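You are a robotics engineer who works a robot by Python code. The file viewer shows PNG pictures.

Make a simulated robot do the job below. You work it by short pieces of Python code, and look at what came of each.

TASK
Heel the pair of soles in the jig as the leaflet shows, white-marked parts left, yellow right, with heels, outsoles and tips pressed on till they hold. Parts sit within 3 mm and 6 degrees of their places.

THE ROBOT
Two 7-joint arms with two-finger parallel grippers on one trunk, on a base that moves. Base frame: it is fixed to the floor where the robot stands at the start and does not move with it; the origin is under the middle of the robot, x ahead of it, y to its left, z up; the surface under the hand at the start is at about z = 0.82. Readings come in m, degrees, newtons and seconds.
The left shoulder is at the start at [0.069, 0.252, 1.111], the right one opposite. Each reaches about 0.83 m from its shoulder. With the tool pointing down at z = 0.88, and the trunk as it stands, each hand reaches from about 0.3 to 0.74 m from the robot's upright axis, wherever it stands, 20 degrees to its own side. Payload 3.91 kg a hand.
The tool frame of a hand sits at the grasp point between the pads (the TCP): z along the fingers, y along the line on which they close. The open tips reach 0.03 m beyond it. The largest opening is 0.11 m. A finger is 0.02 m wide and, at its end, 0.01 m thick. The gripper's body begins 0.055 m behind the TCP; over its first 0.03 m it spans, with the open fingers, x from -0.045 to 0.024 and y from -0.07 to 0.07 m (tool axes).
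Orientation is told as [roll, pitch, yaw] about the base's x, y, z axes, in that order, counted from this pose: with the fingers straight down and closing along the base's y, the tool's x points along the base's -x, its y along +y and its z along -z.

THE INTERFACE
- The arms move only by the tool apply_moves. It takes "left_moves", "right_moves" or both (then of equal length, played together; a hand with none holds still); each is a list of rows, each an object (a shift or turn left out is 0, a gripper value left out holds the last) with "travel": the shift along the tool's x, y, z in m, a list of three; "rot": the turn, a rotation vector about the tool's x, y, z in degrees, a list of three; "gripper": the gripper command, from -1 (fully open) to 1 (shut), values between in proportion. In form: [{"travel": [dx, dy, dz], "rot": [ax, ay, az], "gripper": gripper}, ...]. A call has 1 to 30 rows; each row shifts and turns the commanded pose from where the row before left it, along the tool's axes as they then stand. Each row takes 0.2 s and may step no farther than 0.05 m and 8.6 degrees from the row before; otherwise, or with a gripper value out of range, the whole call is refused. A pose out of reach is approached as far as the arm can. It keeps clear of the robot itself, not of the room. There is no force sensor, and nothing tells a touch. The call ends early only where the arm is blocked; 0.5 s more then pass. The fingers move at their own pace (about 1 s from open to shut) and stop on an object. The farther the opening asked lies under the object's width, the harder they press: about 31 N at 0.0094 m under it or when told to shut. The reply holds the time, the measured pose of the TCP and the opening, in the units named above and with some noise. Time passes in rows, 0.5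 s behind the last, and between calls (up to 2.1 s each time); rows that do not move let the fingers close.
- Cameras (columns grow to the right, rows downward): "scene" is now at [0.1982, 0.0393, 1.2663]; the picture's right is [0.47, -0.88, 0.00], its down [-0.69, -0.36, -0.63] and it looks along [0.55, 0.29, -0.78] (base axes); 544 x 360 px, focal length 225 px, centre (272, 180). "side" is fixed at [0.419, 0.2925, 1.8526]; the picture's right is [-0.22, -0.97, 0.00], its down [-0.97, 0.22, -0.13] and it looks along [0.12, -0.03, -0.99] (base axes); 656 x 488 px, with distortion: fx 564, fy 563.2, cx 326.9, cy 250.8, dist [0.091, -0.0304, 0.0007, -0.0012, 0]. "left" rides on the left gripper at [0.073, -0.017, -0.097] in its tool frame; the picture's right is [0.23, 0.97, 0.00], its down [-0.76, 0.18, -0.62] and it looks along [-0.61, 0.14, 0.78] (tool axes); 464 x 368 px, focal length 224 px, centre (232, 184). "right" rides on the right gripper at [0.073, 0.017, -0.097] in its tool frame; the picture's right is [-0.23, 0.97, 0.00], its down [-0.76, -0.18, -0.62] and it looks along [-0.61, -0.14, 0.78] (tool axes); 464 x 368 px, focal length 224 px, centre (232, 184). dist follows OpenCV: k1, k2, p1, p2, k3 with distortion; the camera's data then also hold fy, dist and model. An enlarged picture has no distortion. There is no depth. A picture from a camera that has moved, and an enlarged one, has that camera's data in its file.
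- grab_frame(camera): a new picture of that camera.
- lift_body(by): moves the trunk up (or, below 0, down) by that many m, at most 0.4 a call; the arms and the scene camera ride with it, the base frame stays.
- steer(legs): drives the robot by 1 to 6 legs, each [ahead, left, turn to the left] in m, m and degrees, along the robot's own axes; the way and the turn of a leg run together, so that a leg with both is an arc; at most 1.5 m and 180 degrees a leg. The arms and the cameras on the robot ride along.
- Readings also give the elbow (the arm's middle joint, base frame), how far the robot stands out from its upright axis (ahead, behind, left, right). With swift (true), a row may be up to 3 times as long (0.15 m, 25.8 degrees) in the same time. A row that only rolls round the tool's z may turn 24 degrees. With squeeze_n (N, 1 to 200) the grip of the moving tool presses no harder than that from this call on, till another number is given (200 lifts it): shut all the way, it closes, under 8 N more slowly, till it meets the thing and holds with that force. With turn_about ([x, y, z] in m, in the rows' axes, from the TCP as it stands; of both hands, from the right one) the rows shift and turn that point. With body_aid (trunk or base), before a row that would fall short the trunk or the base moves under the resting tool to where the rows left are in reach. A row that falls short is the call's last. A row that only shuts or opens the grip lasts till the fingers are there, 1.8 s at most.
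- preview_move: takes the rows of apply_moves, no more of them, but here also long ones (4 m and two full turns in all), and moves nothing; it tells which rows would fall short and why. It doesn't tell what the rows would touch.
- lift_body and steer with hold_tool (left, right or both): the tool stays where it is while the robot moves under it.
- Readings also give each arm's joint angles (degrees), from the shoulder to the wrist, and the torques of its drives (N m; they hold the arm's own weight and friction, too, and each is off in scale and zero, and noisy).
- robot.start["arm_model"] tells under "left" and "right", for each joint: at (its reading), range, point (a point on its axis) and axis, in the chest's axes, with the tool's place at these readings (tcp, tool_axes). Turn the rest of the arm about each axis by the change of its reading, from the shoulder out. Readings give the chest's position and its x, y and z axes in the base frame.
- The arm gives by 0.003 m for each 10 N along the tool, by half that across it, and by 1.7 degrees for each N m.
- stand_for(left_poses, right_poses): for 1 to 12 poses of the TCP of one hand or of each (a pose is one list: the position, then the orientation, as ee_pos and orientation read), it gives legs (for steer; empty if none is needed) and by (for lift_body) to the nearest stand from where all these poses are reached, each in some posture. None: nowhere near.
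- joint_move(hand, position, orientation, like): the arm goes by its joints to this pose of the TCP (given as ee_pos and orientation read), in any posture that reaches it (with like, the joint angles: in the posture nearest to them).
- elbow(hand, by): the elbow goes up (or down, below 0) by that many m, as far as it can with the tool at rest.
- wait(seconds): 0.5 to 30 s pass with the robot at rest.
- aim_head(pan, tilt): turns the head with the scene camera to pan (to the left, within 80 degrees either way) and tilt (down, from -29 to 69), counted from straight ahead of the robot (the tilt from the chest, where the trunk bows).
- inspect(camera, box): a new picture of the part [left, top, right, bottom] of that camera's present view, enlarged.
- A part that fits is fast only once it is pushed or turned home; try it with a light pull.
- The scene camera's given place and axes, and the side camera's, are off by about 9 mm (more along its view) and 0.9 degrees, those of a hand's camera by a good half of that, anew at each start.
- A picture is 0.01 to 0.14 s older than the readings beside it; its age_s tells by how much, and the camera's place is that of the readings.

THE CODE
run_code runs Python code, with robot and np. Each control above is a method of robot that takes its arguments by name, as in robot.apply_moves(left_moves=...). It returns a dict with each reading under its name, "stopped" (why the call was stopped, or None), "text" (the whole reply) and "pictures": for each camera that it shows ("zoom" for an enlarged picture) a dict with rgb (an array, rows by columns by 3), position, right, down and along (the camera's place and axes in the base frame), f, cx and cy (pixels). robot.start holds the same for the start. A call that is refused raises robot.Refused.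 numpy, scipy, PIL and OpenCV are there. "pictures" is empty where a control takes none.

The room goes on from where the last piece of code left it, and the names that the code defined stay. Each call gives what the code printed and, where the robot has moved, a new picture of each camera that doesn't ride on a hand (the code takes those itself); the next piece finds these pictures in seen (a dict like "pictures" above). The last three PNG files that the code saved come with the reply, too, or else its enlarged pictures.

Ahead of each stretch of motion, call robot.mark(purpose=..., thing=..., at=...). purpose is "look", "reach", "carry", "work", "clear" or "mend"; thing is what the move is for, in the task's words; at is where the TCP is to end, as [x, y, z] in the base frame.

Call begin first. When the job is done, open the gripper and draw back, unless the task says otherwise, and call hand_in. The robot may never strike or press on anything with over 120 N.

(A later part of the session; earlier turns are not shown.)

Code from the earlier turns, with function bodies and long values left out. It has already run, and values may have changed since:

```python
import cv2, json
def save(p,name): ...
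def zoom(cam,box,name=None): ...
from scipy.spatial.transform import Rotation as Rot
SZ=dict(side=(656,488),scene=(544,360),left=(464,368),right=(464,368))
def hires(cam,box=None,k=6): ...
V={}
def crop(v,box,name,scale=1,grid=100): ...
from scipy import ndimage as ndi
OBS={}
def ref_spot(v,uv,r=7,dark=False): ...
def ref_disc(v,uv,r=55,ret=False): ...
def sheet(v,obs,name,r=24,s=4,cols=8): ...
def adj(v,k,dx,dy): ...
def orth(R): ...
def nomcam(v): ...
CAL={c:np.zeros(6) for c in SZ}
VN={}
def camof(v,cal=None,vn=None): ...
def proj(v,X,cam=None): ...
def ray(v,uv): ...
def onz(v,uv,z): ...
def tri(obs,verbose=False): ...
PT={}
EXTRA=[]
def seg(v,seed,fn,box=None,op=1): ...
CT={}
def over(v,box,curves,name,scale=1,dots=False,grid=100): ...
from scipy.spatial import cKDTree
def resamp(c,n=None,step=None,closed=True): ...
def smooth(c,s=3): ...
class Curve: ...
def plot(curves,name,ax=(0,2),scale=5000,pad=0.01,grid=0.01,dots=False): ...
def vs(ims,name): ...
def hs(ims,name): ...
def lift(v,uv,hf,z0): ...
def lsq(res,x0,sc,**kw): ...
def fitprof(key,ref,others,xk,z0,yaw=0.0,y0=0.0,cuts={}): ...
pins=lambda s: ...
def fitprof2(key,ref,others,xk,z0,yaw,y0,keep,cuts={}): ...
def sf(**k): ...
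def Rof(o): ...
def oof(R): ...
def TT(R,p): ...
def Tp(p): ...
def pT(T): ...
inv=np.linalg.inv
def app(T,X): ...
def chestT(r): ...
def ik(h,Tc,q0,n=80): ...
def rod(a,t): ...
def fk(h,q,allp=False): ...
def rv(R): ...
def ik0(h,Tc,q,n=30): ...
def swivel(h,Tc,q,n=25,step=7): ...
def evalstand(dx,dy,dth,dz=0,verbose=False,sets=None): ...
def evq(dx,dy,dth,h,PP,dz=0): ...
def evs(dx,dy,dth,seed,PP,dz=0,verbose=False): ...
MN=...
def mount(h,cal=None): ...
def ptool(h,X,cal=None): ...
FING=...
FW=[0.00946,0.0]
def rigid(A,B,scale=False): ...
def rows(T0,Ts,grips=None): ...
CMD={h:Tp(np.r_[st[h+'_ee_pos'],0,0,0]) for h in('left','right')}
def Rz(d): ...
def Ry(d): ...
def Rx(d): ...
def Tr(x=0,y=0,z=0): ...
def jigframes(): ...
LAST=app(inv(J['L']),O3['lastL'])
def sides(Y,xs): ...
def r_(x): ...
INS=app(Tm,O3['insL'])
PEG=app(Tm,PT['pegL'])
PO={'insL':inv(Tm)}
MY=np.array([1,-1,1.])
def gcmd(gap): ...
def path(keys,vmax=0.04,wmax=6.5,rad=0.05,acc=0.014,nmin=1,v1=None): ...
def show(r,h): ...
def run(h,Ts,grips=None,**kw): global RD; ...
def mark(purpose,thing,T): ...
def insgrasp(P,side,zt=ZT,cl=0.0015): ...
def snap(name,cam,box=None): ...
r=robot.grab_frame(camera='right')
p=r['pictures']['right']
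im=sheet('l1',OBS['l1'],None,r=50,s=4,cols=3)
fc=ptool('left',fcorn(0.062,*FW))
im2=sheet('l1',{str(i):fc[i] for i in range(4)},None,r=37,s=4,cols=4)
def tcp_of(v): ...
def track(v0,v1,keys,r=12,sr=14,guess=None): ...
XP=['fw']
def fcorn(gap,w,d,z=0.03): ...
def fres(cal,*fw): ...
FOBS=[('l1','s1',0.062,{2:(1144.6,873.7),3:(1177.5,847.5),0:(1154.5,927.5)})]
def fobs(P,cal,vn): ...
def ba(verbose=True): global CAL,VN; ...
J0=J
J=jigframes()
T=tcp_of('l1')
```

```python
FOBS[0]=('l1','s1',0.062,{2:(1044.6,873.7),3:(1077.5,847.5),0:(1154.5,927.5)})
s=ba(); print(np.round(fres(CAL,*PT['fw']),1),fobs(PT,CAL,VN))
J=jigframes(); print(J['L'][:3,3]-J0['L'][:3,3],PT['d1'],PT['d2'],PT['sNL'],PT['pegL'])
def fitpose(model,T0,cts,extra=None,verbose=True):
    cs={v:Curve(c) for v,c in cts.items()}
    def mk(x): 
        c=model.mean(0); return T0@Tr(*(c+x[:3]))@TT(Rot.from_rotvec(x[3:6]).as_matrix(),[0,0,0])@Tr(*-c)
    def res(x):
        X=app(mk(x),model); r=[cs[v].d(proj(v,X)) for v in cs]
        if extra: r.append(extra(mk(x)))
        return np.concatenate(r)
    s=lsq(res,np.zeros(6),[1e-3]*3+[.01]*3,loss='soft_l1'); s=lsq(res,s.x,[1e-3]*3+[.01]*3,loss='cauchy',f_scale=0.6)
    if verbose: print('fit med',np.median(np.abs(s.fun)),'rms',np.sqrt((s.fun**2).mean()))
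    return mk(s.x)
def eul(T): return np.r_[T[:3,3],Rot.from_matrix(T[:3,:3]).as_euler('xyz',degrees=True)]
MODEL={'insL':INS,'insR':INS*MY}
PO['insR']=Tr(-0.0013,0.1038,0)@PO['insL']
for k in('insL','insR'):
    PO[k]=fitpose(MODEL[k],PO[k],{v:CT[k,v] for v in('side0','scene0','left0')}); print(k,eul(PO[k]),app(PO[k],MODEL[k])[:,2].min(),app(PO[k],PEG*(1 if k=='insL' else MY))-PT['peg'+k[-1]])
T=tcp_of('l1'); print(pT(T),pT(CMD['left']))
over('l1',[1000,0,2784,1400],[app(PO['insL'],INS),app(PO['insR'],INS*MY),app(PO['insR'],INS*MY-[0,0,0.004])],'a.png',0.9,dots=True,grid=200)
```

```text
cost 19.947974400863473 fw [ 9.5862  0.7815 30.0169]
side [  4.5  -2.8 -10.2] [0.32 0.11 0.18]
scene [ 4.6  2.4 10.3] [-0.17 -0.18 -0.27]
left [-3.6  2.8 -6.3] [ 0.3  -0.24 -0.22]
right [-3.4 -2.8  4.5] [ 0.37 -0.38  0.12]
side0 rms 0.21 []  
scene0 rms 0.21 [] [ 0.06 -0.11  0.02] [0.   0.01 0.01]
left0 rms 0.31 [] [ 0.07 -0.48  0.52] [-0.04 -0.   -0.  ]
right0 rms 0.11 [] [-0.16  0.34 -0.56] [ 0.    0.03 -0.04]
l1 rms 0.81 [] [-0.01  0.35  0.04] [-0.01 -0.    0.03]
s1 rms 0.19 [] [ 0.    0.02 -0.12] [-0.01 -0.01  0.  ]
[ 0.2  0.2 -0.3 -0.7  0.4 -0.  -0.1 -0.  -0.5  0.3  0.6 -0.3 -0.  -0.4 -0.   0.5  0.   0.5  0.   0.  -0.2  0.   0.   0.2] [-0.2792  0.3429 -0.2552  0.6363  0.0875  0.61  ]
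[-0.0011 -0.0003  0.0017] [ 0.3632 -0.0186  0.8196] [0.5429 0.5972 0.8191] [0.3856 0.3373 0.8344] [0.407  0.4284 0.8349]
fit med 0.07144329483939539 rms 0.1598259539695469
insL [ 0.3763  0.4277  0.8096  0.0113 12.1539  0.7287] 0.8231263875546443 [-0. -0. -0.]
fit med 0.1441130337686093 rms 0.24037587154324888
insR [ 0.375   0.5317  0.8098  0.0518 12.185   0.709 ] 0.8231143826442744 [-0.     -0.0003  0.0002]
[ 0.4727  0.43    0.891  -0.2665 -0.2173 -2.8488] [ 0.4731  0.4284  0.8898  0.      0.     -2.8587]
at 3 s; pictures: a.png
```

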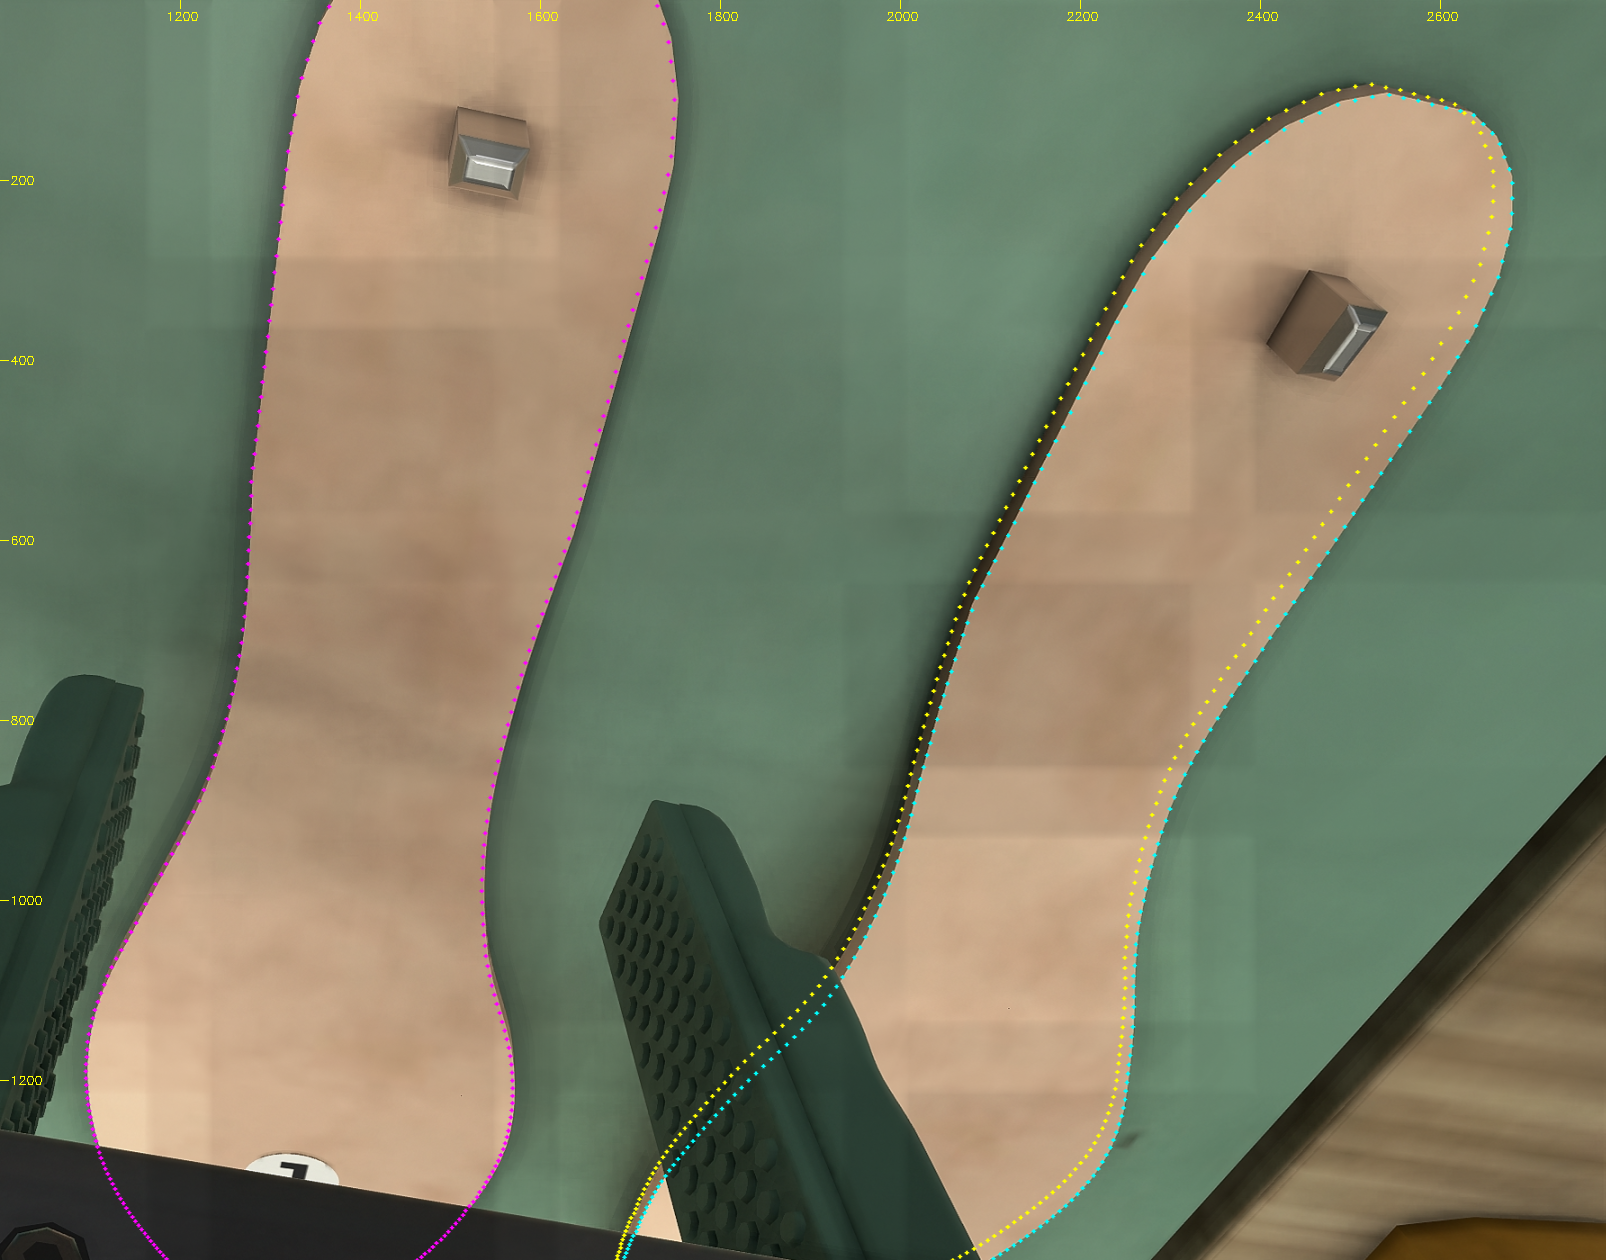

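```python
ZT=0.8192
OFF={'left':(np.zeros(3),np.eye(3)),'right':(np.zeros(3),np.eye(3))}
def setoff(h,T): 
    OFF[h]=(T[:3,3]-CMD[h][:3,3],T[:3,:3]@CMD[h][:3,:3].T); print('off',h,np.round(OFF[h][0]*1000,2),np.round(np.degrees(rv(OFF[h][1])),2))
def c_(h,T): return TT(OFF[h][1].T@T[:3,:3],T[:3,3]-OFF[h][0])
def campose(h):
    p=robot.grab_frame(camera=h)['pictures'][h]; return TT(orth(np.c_[p['right'],p['down'],p['along']]),p['position'])@inv(MN[h])
setoff('left',tcp_of('l1'))
G=insgrasp(PO['insL'],'L',ZT,0.0015); print(pT(G))
Ts=path([CMD['left'],c_('left',G)],acc=0.008)
r=run('left',Ts); T=campose('left'); print(pT(T),(pT(T)-pT(G))*[1000,1000,1000,1,1,1])
if np.abs(T[:3,3]-G[:3,3]).max()<0.0015:
    r=run('left',[CMD['left']],[1.0]); print(pT(campose('left')))
```

```text
off left [-0.39  1.6   1.24] [-0.28 -0.2   0.01]
[ 0.472   0.4282  0.8507  0.      0.     -2.8713]
t 4.3 stopped None | cmd [ 0.4724  0.4266  0.8495  0.2665  0.2174 -2.8802] | meas-cmd mm [-0.6  1.4  0. ] [ 0.03 -0.22 -0.02] gap 0.062
  q [-19.3, 127.3, 16.5, 103.0, 110.1, -50.3, 24.1] tq [14.11, 11.54, 4.89, -3.6, 0.13, 0.07, 0.0] chest [0.0498, 0.0004, 1.1207]
[ 0.4723  0.4276  0.8503  0.1484 -0.0014 -2.8925] [ 0.3004 -0.5103 -0.3539  0.1484 -0.0014 -0.0212]
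t 5.3 stopped None | cmd [ 0.4724  0.4266  0.8495  0.2665  0.2174 -2.8802] | meas-cmd mm [-0.2  1.6  0.2] [ 0.13 -0.22 -0.02] gap 0.0408
  q [-19.4, 127.4, 16.6, 102.9, 110.1, -50.3, 24.1] tq [13.74, 10.33, 4.32, -3.29, 0.1, -0.08, -0.01] chest [0.0498, 0.0003, 1.1207]
[ 0.4727  0.427   0.8498  0.3079  0.0909 -3.0072]
at 5 s; pictures: scene, side
```

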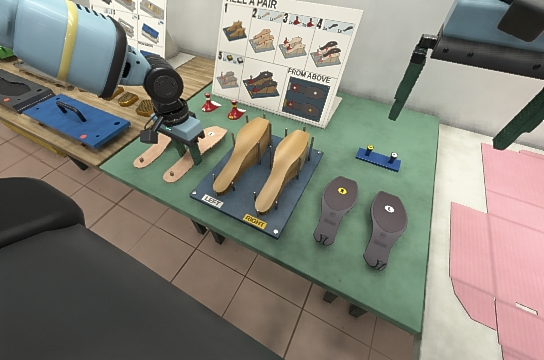

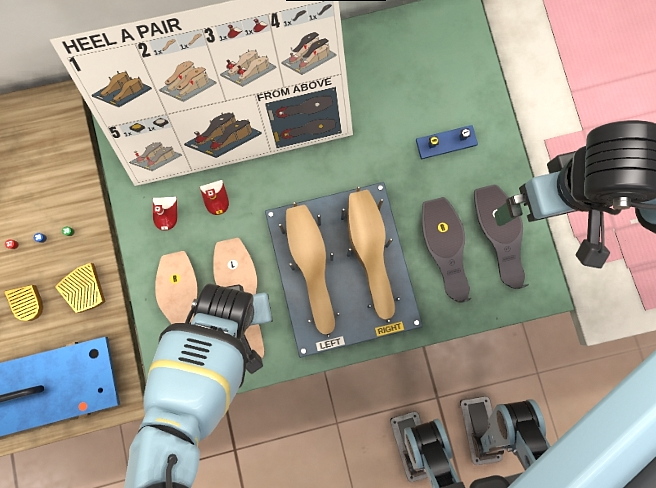

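```python
def edges(v,X,inside,sr=8,closed=True,minc=14):
    """snap projected outline X to image edges; returns idx, points, normals"""
    uv=proj(v,X); 
    t=(np.roll(uv,-1,0)-np.roll(uv,1,0)) if closed else np.gradient(uv,axis=0)
    t/=np.linalg.norm(t,axis=1,keepdims=True)+1e-9; n=np.c_[t[:,1],-t[:,0]]
    if closed and (uv[:,0]*np.roll(uv[:,1],-1)-uv[:,1]*np.roll(uv[:,0],-1)).sum()<0: n=-n
    ss=np.arange(-sr-4,sr+4.01,0.5); im=V[v]['rgb']; acc=0
    for o in(-2,-1,0,1,2):
        P=uv[:,None,:]+ss[None,:,None]*n[:,None,:]+o*t[:,None,:]-0.5
        acc=acc+cv2.remap(im,P[...,0].astype(np.float32),P[...,1].astype(np.float32),cv2.INTER_LINEAR).astype(float)/5
    pr=ndi.gaussian_filter1d(acc,1.5,axis=1); g=np.linalg.norm(pr[:,3:]-pr[:,:-3],axis=2); sm=(ss[3:]+ss[:-3])/2
    idx=[];pts=[]
    for i in range(len(uv)):
        if pr[i].sum(1).min()<3: continue
        best=None
        for j in range(6,g.shape[1]-6):
            if g[i,j]>=g[i,j-1] and g[i,j]>g[i,j+1] and g[i,j]>minc*0.45 and inside(pr[i,j-4],pr[i,j+7]):
                sc=g[i,j]*np.exp(-0.5*(sm[j]/sr)**2)
                if best is None or sc>best[0]: best=(sc,j)
        if best:
            j=best[1]; d=(g[i,j-1]-g[i,j+1])/(2*(g[i,j-1]-2*g[i,j]+g[i,j+1])); idx.append(i); pts.append(uv[i]+(sm[j]+0.5*d)*n[i])
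    idx=np.array(idx,int)
    return idx,np.array(pts).reshape(-1,2),n[idx]
def peach(a,b): return a[0]>135 and 1.10<a[0]/a[1]<1.34 and 0.60<a[2]/a[0]<0.80 and (b[2]<a[2]-8 or b[0]<a[0]-20)
def mkpose(T0,x,c): return T0@Tr(*(c+x[:3]))@TT(Rot.from_rotvec(x[3:6]).as_matrix(),[0,0,0])@Tr(*-c)
def efit(model,T0,views,inside,srs=(14,7,4),pts=None,prior=(0.005,3),verbose=True):
    c=model.mean(0); x=np.zeros(6)
    for sr in srs:
        X=app(mkpose(T0,x,c),model); E={v:edges(v,X,inside,sr*(1.8 if V[v]['cam'] in MN else 1)) for v in views}
        def res(x):
            T=mkpose(T0,x,c); X=app(T,model); r=[((proj(v,X[E[v][0]])-E[v][1])*E[v][2]).sum(1)/(2 if V[v]['cam'] in MN else 1) for v in views if len(E[v][0])]
            for v,m,uv in (pts or []): r.append((proj(v,app(T,m))-uv)*2)
            r.append(x[:3]/prior[0]); r.append(np.degrees(x[3:])/prior[1])
            return np.concatenate(r)
        s=lsq(res,x,[1e-3]*3+[.01]*3,loss='soft_l1'); s=lsq(res,s.x,[1e-3]*3+[.01]*3,loss='cauchy',f_scale=0.7); x=s.x
    if verbose: print('efit',{v:len(E[v][0]) for v in views},'med %.2f'%np.median(np.abs(s.fun)),'d',np.round(x[:3]*1000,2),np.round(np.degrees(x[3:]),2))
    return mkpose(T0,x,c)
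def regcam(v,obs,sig=0.6,prior=(0.0008,0.1),verbose=True):
    ks=list(obs); X=np.array([PT[k] for k in ks]); uv=np.array([obs[k] for k in ks]); ps=np.array([prior[0]]*3+[np.radians(prior[1])]*3)
    s=lsq(lambda x:np.r_[((proj(v,X,camof(v,None,{v:x}))-uv)/sig).ravel(),x/ps],np.zeros(6),1e-3,loss='soft_l1'); VN[v]=s.x
    if verbose: print('reg',v,len(ks),'rms %.2f'%(np.sqrt((s.fun[:-6]**2).mean())*sig),np.round(s.x[:3]*1000,2),np.round(np.degrees(s.x[3:]),2))
STAT='Lt0 Lt_l Lt_r Lb_l Lb_r Lh_l Lh_r Lh0 Rt0 Rt_l Rt_r Rb_l Rb_r Rh_l Rh_r Rh0 sNL sNR sFR sFL'.split()
snap('l2','left',[0,0,464,240]); snap('s2','scene',[130,95,340,245]); snap('d2','side',[150,200,300,400])
regcam('s2',track('scene0','s2',STAT))
Pw=efit(INS,PO['insL'],['s2','d2'],peach); print(eul(Pw))
over('l2',[0,0,2784,1440],[app(Pw,INS),pins('L'),app(Pw,PEG)],'a.png',0.6,dots=True,grid=200)
over('s2',[900,650,1400,1120],[app(Pw,INS)],'b.png',2,dots=True)
```

```text
l2 tcp by camera pose [ 0.4727  0.427   0.8498  0.3079  0.0909 -3.0072]
s2 [0.1977 0.0391 1.267 ] [ 0.5548  0.2935 -0.7785]
d2 [0.419  0.2925 1.8526] [ 0.1235 -0.0284 -0.9919]
reg s2 19 rms 0.14 [ 0.04 -0.07  0.06] [0.01 0.01 0.01]
efit {'s2': 218, 'd2': 166} med 0.22 d [ 0.31 -1.58  0.39] [ 0.85  0.09 -0.53]
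[ 0.3767  0.4279  0.8101  0.7501 12.2458  0.1896]
at 5 s; pictures: a.png, b.png
```

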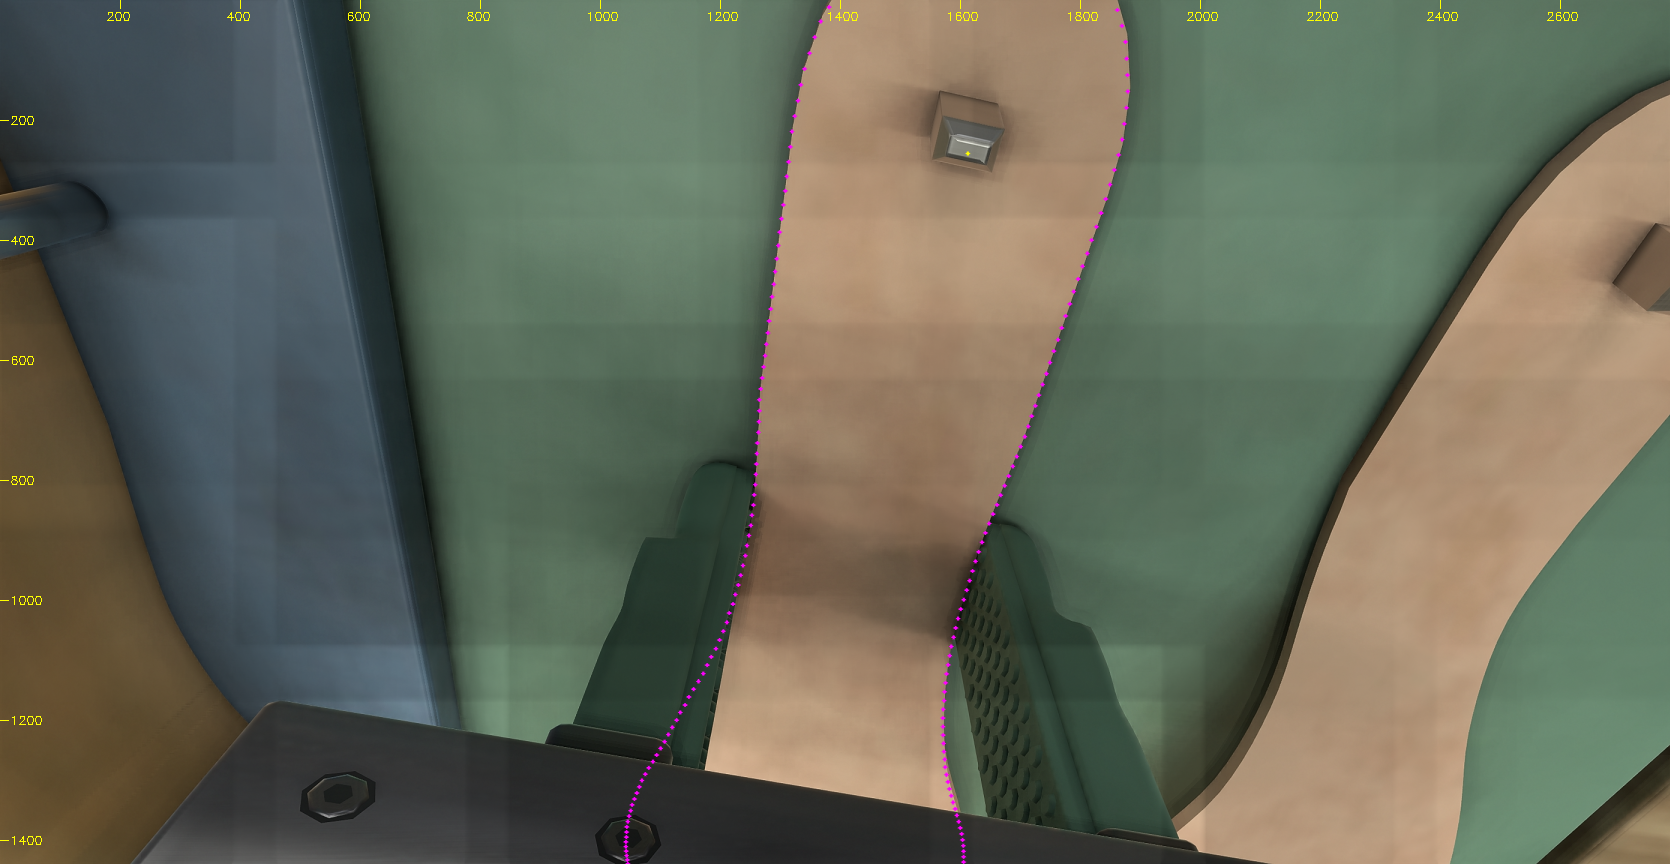

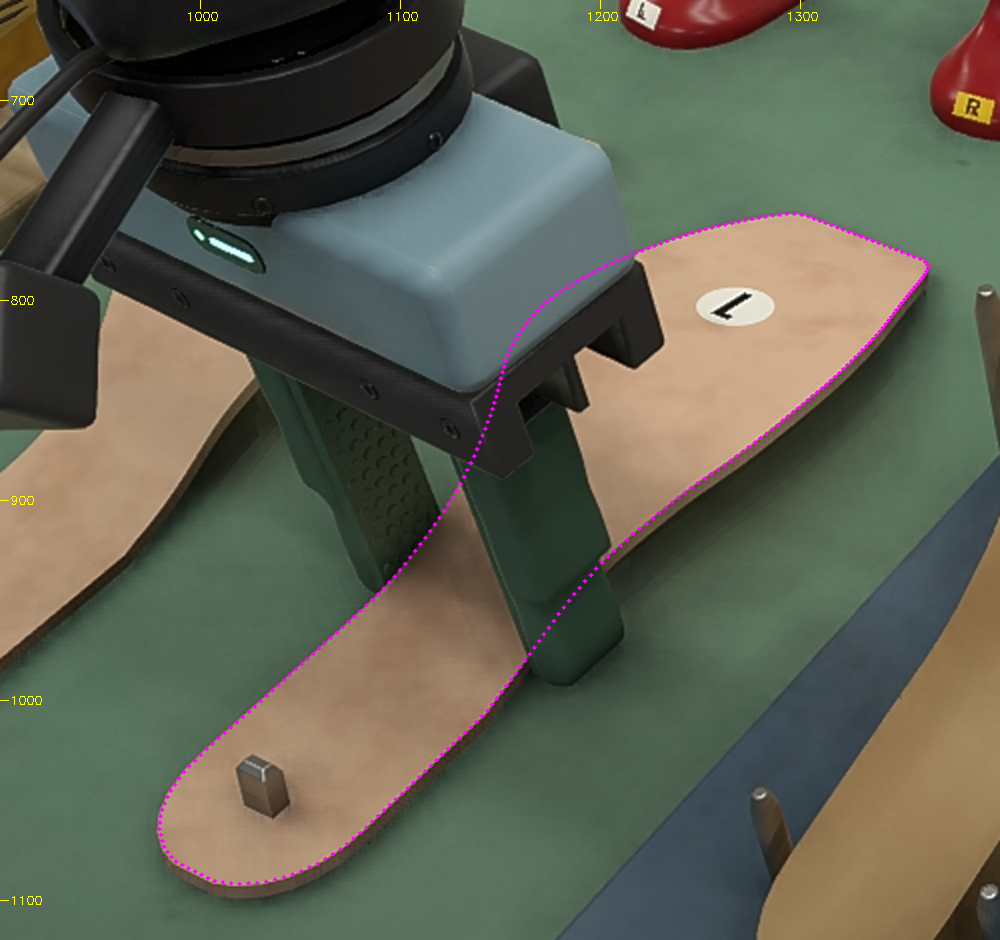

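```python
Tt=campose('left'); HOLD=inv(Tt)@Pw; print(eul(HOLD))
OFF['left']=(np.array([0.0003,0.0004,0.0003]),np.eye(3))
PL=J['L']@inv(HOLD); print(pT(PL))
def fill(model,n=60,m=9,th=0.004):
    xs=np.linspace(model[:,0].min()+1e-4,model[:,0].max()-1e-4,n); a,b=sides(model,xs); i=np.argsort(model[:,0]); z=np.interp(xs,model[i,0],model[i,2])
    return np.vstack([np.c_[xs,b+(a-b)*t,z-th] for t in np.linspace(0,1,m)])
def jigcloud():
    P=[]
    for s_ in 'LR':
        P.append(app(J[s_],fill(LAST*(1 if s_=='L' else MY),120,25,0)))
        for p in pins(s_): P.append(np.array([[p[0],p[1],z] for z in np.arange(p[2],0.83,-0.002)]))
    return cKDTree(np.vstack(P))
JC=jigcloud()
def dense(T0,Ts,n=5):
    out=[]
    for T1 in Ts:
        D=inv(T0)@T1; w=rv(D[:3,:3])
        out+=[T0@TT(Rot.from_rotvec(w*t).as_matrix(),D[:3,3]*t) for t in np.arange(1,n+1)/n]; T0=T1
    return out
def clear(T0,Ts,cloud,tree=None):
    d=[(tree or JC).query(app(T,cloud))[0].min() for T in dense(T0,Ts)]
    return np.round(np.array(d).reshape(-1,5).min(1)*1000,1)
K=[CMD['left'],Tr(0.004,0,0.07)@CMD['left']@TT(Ry(-5),[0,0,0]),c_('left',Tr(0,0.06,0.05)@PL),c_('left',Tr(0,0,0.045)@PL),c_('left',Tr(0,0,0.019)@PL)]
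Ts=path(K,vmax=0.03,acc=0.01,v1=0.007)
print(len(Ts),clear(CMD['left'],Ts,app(HOLD,fill(INS)))); print([round(app(T@HOLD,fill(INS))[:,2].min()-ZT,4) for T in Ts[:5]])
print(np.round([pT(T) for T in Ts],3))
```

```text
[   0.0958   -0.0043    0.0398 -179.5695  -12.172   176.8706]
[  0.4873   0.288    0.8936   0.2349 -12.1773  -2.3566]
11 [66.9 66.9 63.5 49.8 34.2 28.  28.8 28.  19.   9.8  6.1]
[np.float64(0.0066), np.float64(0.0215), np.float64(0.0436), np.float64(0.0627), np.float64(0.0711)]
[[  0.473   0.427   0.856   0.266  -0.251  -2.882]
 [  0.474   0.427   0.872   0.267  -1.388  -2.888]
 [  0.475   0.423   0.897   0.267  -3.416  -2.872]
 [  0.479   0.408   0.92    0.266  -6.149  -2.776]
 [  0.482   0.384   0.932   0.259  -8.811  -2.607]
 [  0.485   0.356   0.939   0.246 -10.894  -2.453]
 [  0.487   0.328   0.941   0.236 -12.064  -2.365]
 [  0.487   0.304   0.938   0.235 -12.177  -2.357]
 [  0.487   0.291   0.928   0.235 -12.177  -2.357]
 [  0.487   0.288   0.917   0.235 -12.177  -2.357]
 [  0.487   0.288   0.912   0.235 -12.177  -2.357]]
at 5 s; pictures: none, as the robot has not moved
```

```python
Ts=path(K,vmax=0.028,acc=0.008,v1=0.005)
mark('carry','white-marked insole',PL)
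r=run('left',Ts)
snap('l3','left',[0,0,464,240]); snap('s3','scene',[170,90,350,245]); snap('d3','side',[240,170,440,370])
regcam('s3',track('scene0','s3',STAT))
Tt=tcp_of('l3'); Pw=efit(INS,Tt@HOLD,['s3','d3'],peach); print('in last frame',eul(inv(J['L'])@Pw))
over('l3',[0,0,2784,1440],[app(Pw,INS),np.vstack([pins('L'),pins('R')]),app(Pw,PEG)],'a.png',0.6,dots=True,grid=200)
hs([over('s3',[1130,560,1730,1260],[app(Pw,INS)],None,1.3,dots=True),over('d3',[1550,1100,2200,2100],[app(Pw,INS)],None,0.9,dots=True)],'b.png')
```

```text
t 8.0 stopped None | cmd [  0.487    0.2876   0.9123   0.2349 -12.1773  -2.3566] | meas-cmd mm [ 1.5  1.8 -0.5] [-0.23  0.08  0.06] gap 0.0408
  q [-16.8, 135.5, 30.0, 118.3, 95.9, -48.2, 57.1] tq [15.71, 7.8, 5.09, -3.38, -0.09, 0.17, 0.03] chest [0.0515, -0.0004, 1.1203]
l3 tcp by camera pose [  0.4879   0.288    0.9118   0.1503 -12.1111  -2.3227]
s3 [0.1985 0.0393 1.2655] [ 0.5546  0.2934 -0.7787]
d3 [0.419  0.2925 1.8526] [ 0.1235 -0.0284 -0.9919]
reg s3 12 rms 0.10 [-0.02 -0.01  0.1 ] [ 0.    0.01 -0.  ]
efit {'s3': 194, 'd3': 168} med 0.40 d [-0.26 -0.21  0.24] [ 0.1  -0.34 -0.31]
in last frame [ 0.0006  0.0004  0.0179  0.0175 -0.271  -0.2942]
at 8 s; pictures: scene, side, a.png, b.png
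```

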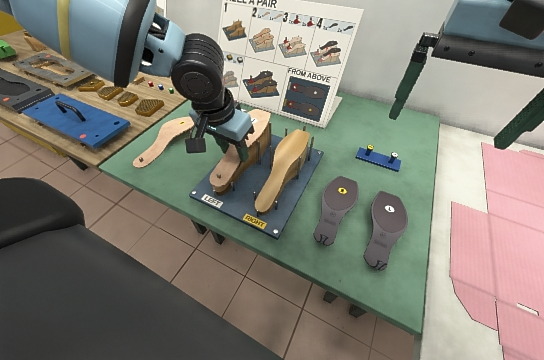

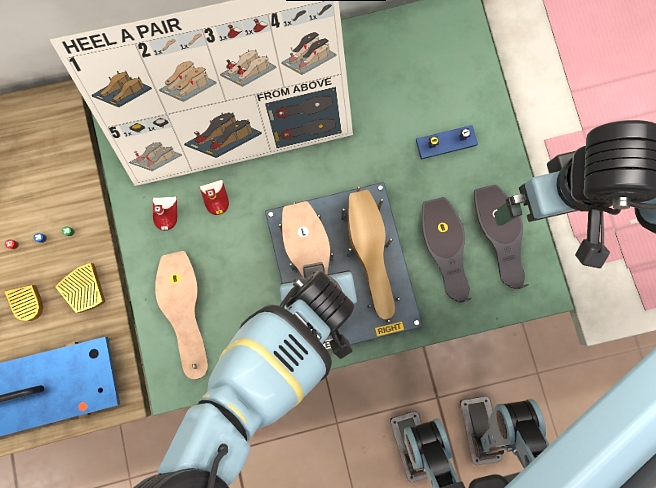

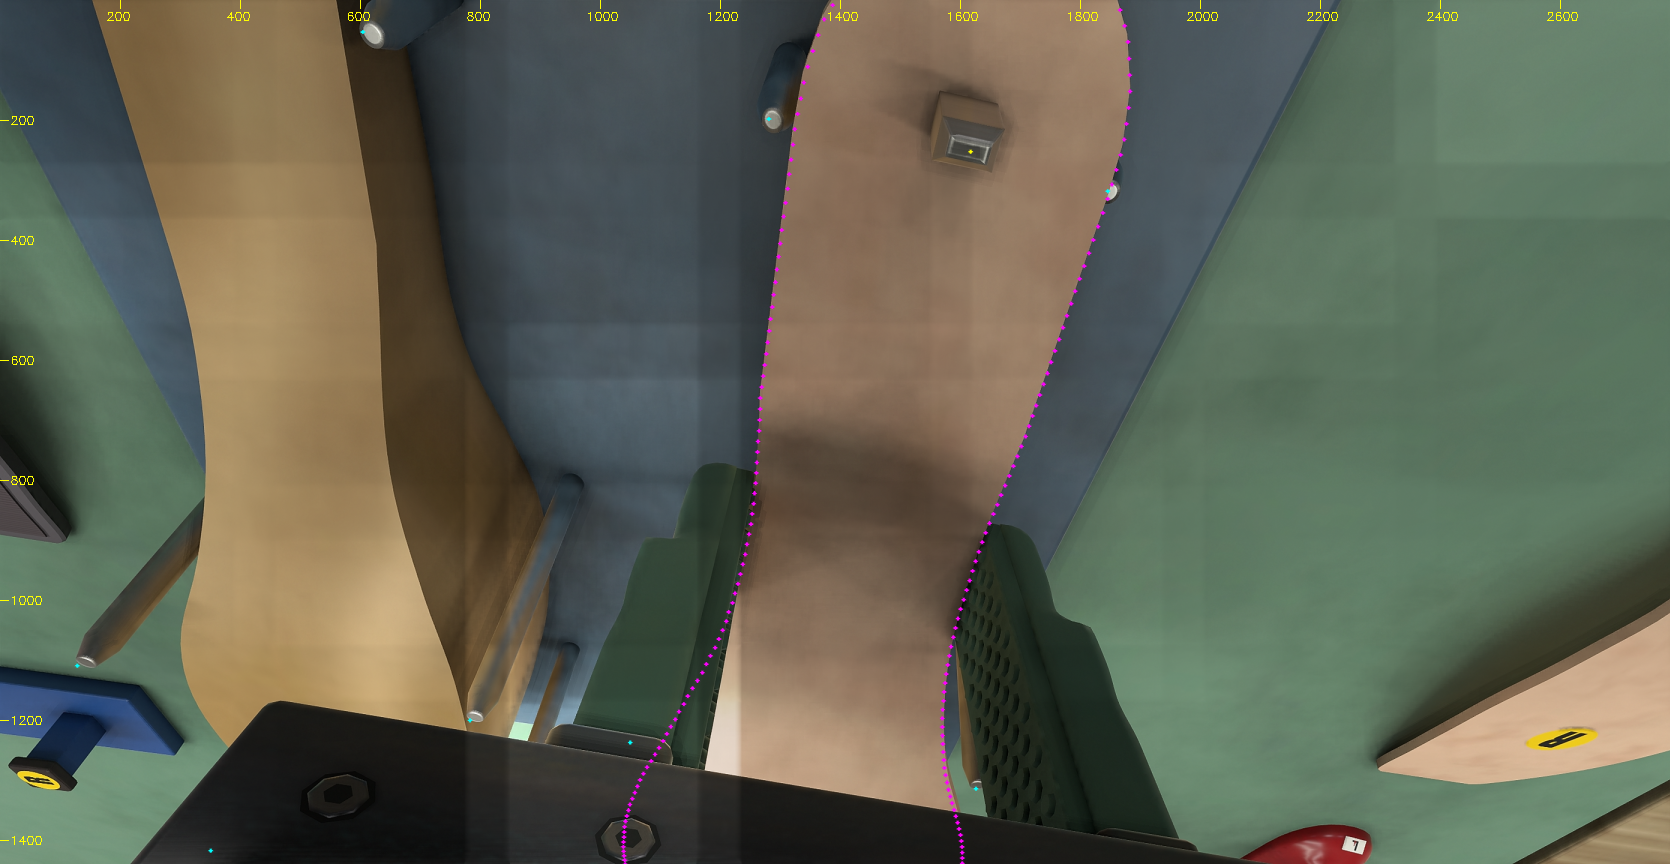

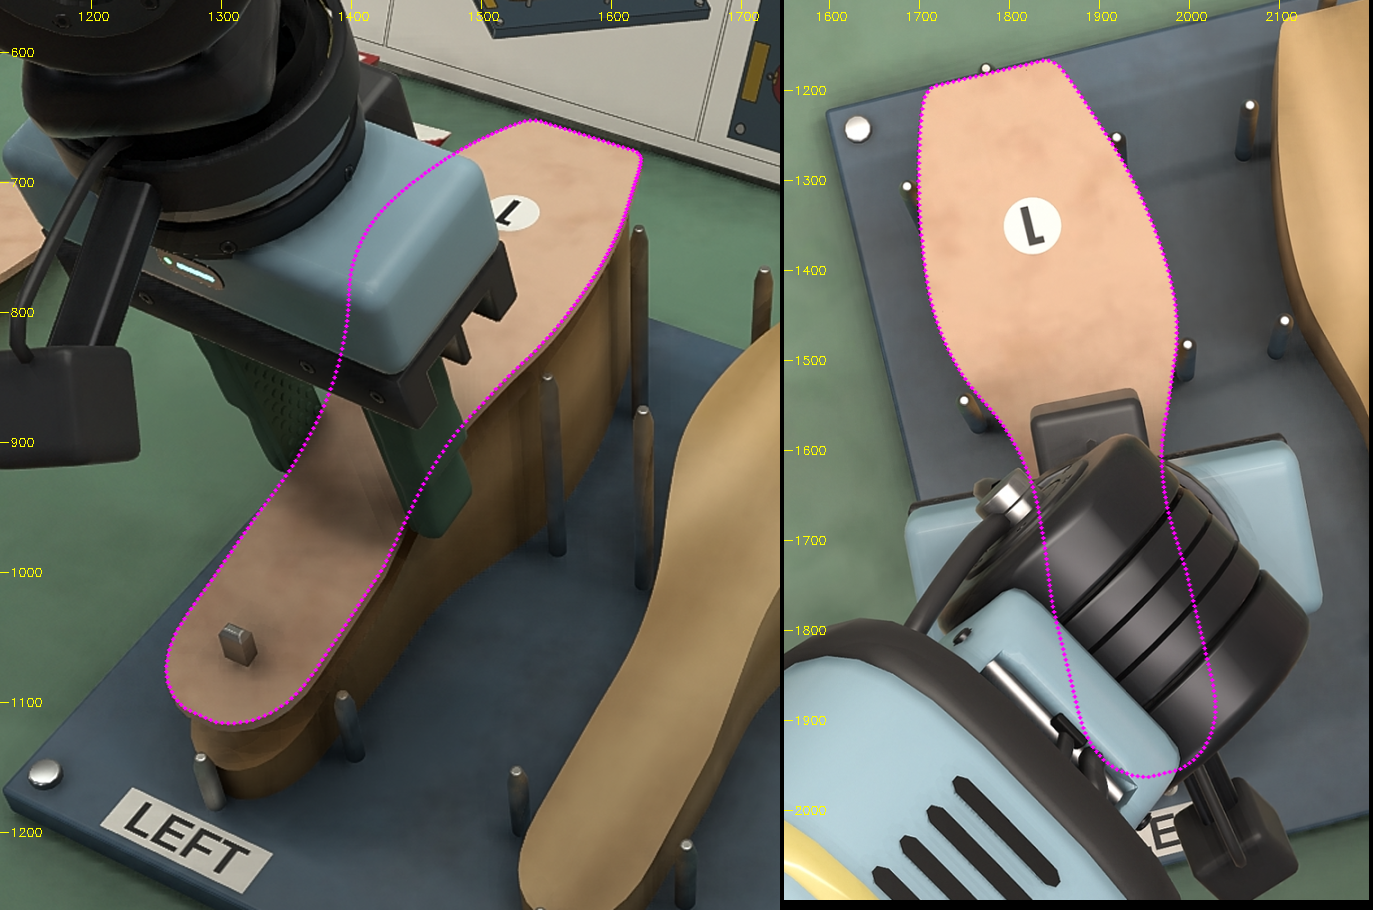

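```python
o=dict(Rh_l=(621,58),Lh_r=(1287,199),Lh_l=(1853,318),Rb_r=(143,1103),Rb_l=(791,1195),Lb_l=(1627,1307),tipR=(65,1299),insR=(2603,1232))
sheet('l3',o,'a.png',r=45,s=4,cols=4)
regcam('l3',o,sig=1.5); print(pT(tcp_of('l3')))
print({k:np.round(proj('l3',PT[k])-o[k],1).tolist() for k in o})
```

```text
reg l3 8 rms 1.80 [-0.6  -0.31  1.11] [-0.06 -0.11 -0.04]
[  0.4875   0.2876   0.9131   0.0933 -12.2207  -2.349 ]
{'Rh_l': [-2.7, -1.7], 'Lh_r': [0.8, 0.5], 'Lh_l': [-5.3, 0.6], 'Rb_r': [1.4, -0.2], 'Rb_l': [1.2, -1.2], 'Lb_l': [1.8, 0.6], 'tipR': [-1.5, 1.1], 'insR': [0.3, 0.8]}
at 8 s; pictures: a.png
```

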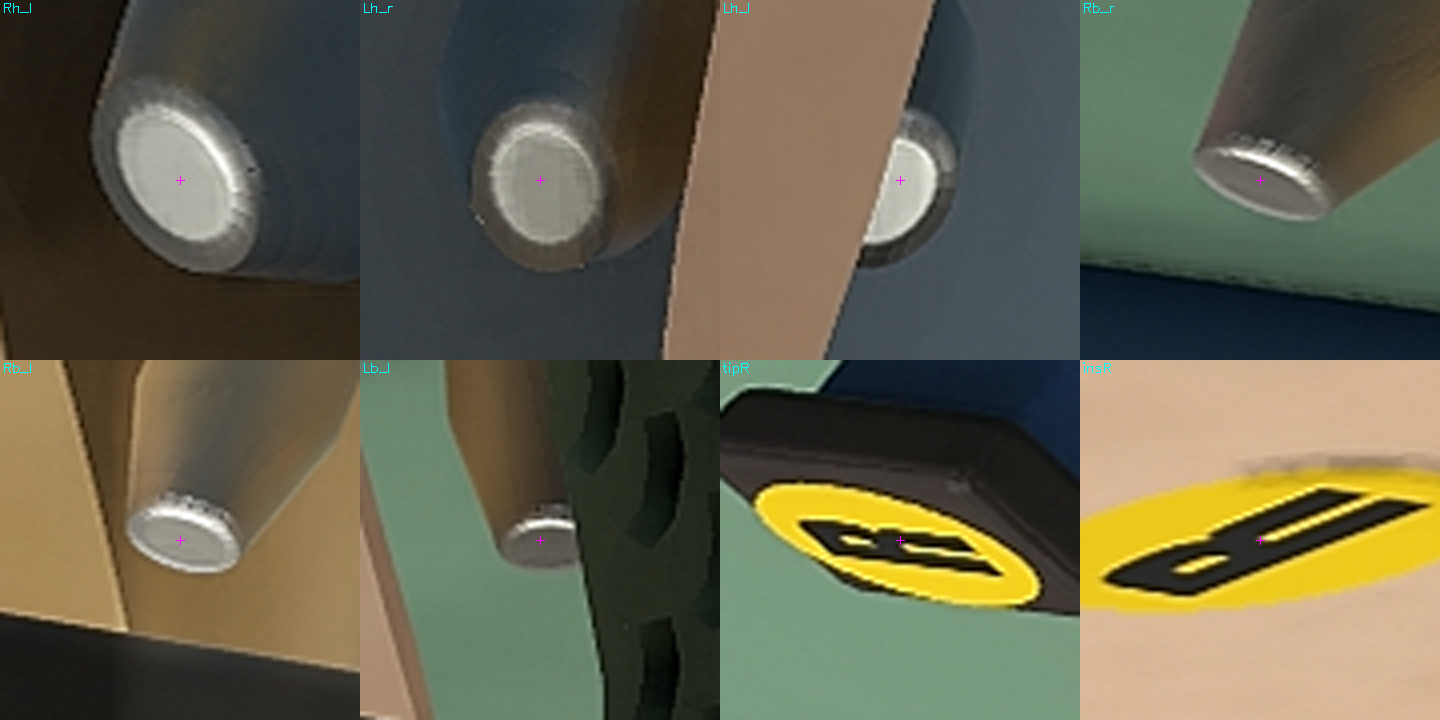

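```python
o=dict(Rh_l=(619.7,56.5),Lh_r=(1288.3,199.8),Lh_l=(1850,320.5),Rb_r=(143.7,1103.8),Rb_l=(792,1195.5),Lb_l=(1629,1307.6),tipR=(64.3,1300),insR=(2603,1232))
regcam('l3',o,sig=1.2); OBS['l3']=o; V['l3']['sig']=1.5; Tt=tcp_of('l3')
print(eul(inv(J['L'])@Tt@HOLD))
Pw=efit(INS,Tt@HOLD,['s3','d3','l3'],peach,srs=(4,3)); print('in last frame',eul(inv(J['L'])@Pw))
HOLD=inv(Tt)@Pw; PL=J['L']@inv(HOLD); print(pT(PL),pT(Tt),pT(CMD['left']))
OFF['left']=(0.6*(Tt[:3,3]-CMD['left'][:3,3]),np.eye(3)); print(OFF['left'][0])
Ts=path([CMD['left'],c_('left',Tr(0,0,0.015)@PL),c_('left',PL)],acc=0.003,vmax=0.006,rad=0.003); print(len(Ts))
r=run('left',Ts); T=campose('left'); print(pT(T),(pT(T)-pT(PL))*[1000,1000,1000,1,1,1])
snap('l4','left',[60,0,380,240]); snap('s4','scene',[170,90,350,245]); snap('d4','side',[240,170,440,370])
regcam('s4',track('scene0','s4',STAT))
Pw=efit(INS,J['L'],['s4','d4'],peach,srs=(5,3)); print('in last frame',eul(inv(J['L'])@Pw))
over('l4',[360,0,2280,1440],[app(J['L'],INS),np.vstack([pins('L'),pins('R')]),app(J['L'],PEG)],'a.png',0.6,dots=True,grid=200)
hs([over('s4',[1130,560,1730,1260],[app(J['L'],INS)],None,1.3,dots=True),over('d4',[1550,1100,2200,2100],[app(J['L'],INS)],None,0.9,dots=True)],'b.png')
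```

```text
reg l3 8 rms 0.73 [-0.67 -0.49  0.94] [-0.04 -0.14 -0.02]
[ 0.0002 -0.0007  0.0193 -0.1166 -0.069  -0.0019]
efit {'s3': 194, 'd3': 168, 'l3': 80} med 0.42 d [ 0.1   0.05 -0.35] [0.05 0.25 0.03]
in last frame [ 0.0001 -0.0007  0.0195 -0.067   0.1798  0.0269]
[  0.4871   0.288    0.8938   0.1981 -12.4283  -2.3779] [  0.4875   0.2874   0.913    0.1196 -12.2524  -2.3342] [  0.487    0.2876   0.9123   0.2349 -12.1773  -2.3566]
[ 0.0003 -0.0001  0.0004]
5
t 9.3 stopped None | cmd [  0.4869   0.2881   0.8933   0.1981 -12.4283  -2.3779] | meas-cmd mm [ 0.1 -0.8  2.2] [-0.1   0.23  0.08] gap 0.0408
  q [-20.8, 134.0, 32.3, 118.1, 91.7, -48.9, 59.2] tq [14.99, 7.78, 4.67, -2.86, 0.0, 0.04, 0.01] chest [0.0518, 0.0004, 1.1185]
[  0.4867   0.2876   0.8943   0.1882 -12.0895  -2.3121] [-0.4341 -0.4126  0.5381 -0.0099  0.3388  0.0658]
l4 tcp by camera pose [  0.4867   0.2876   0.8943   0.1882 -12.0895  -2.3121]
s4 [0.1984 0.0391 1.2648] [ 0.5548  0.2935 -0.7785]
d4 [0.419  0.2925 1.8526] [ 0.1235 -0.0284 -0.9919]
reg s4 14 rms 0.10 [0.09 0.02 0.03] [0.   0.01 0.  ]
efit {'s4': 189, 'd4': 167} med 0.41 d [ 0.48  0.04 -0.51] [ 0.03 -0.31 -0.21]
in last frame [ 0.0007  0.0005 -0.0011  0.0266 -0.3057 -0.2123]
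at 9 s; pictures: scene, side, a.png, b.png
```

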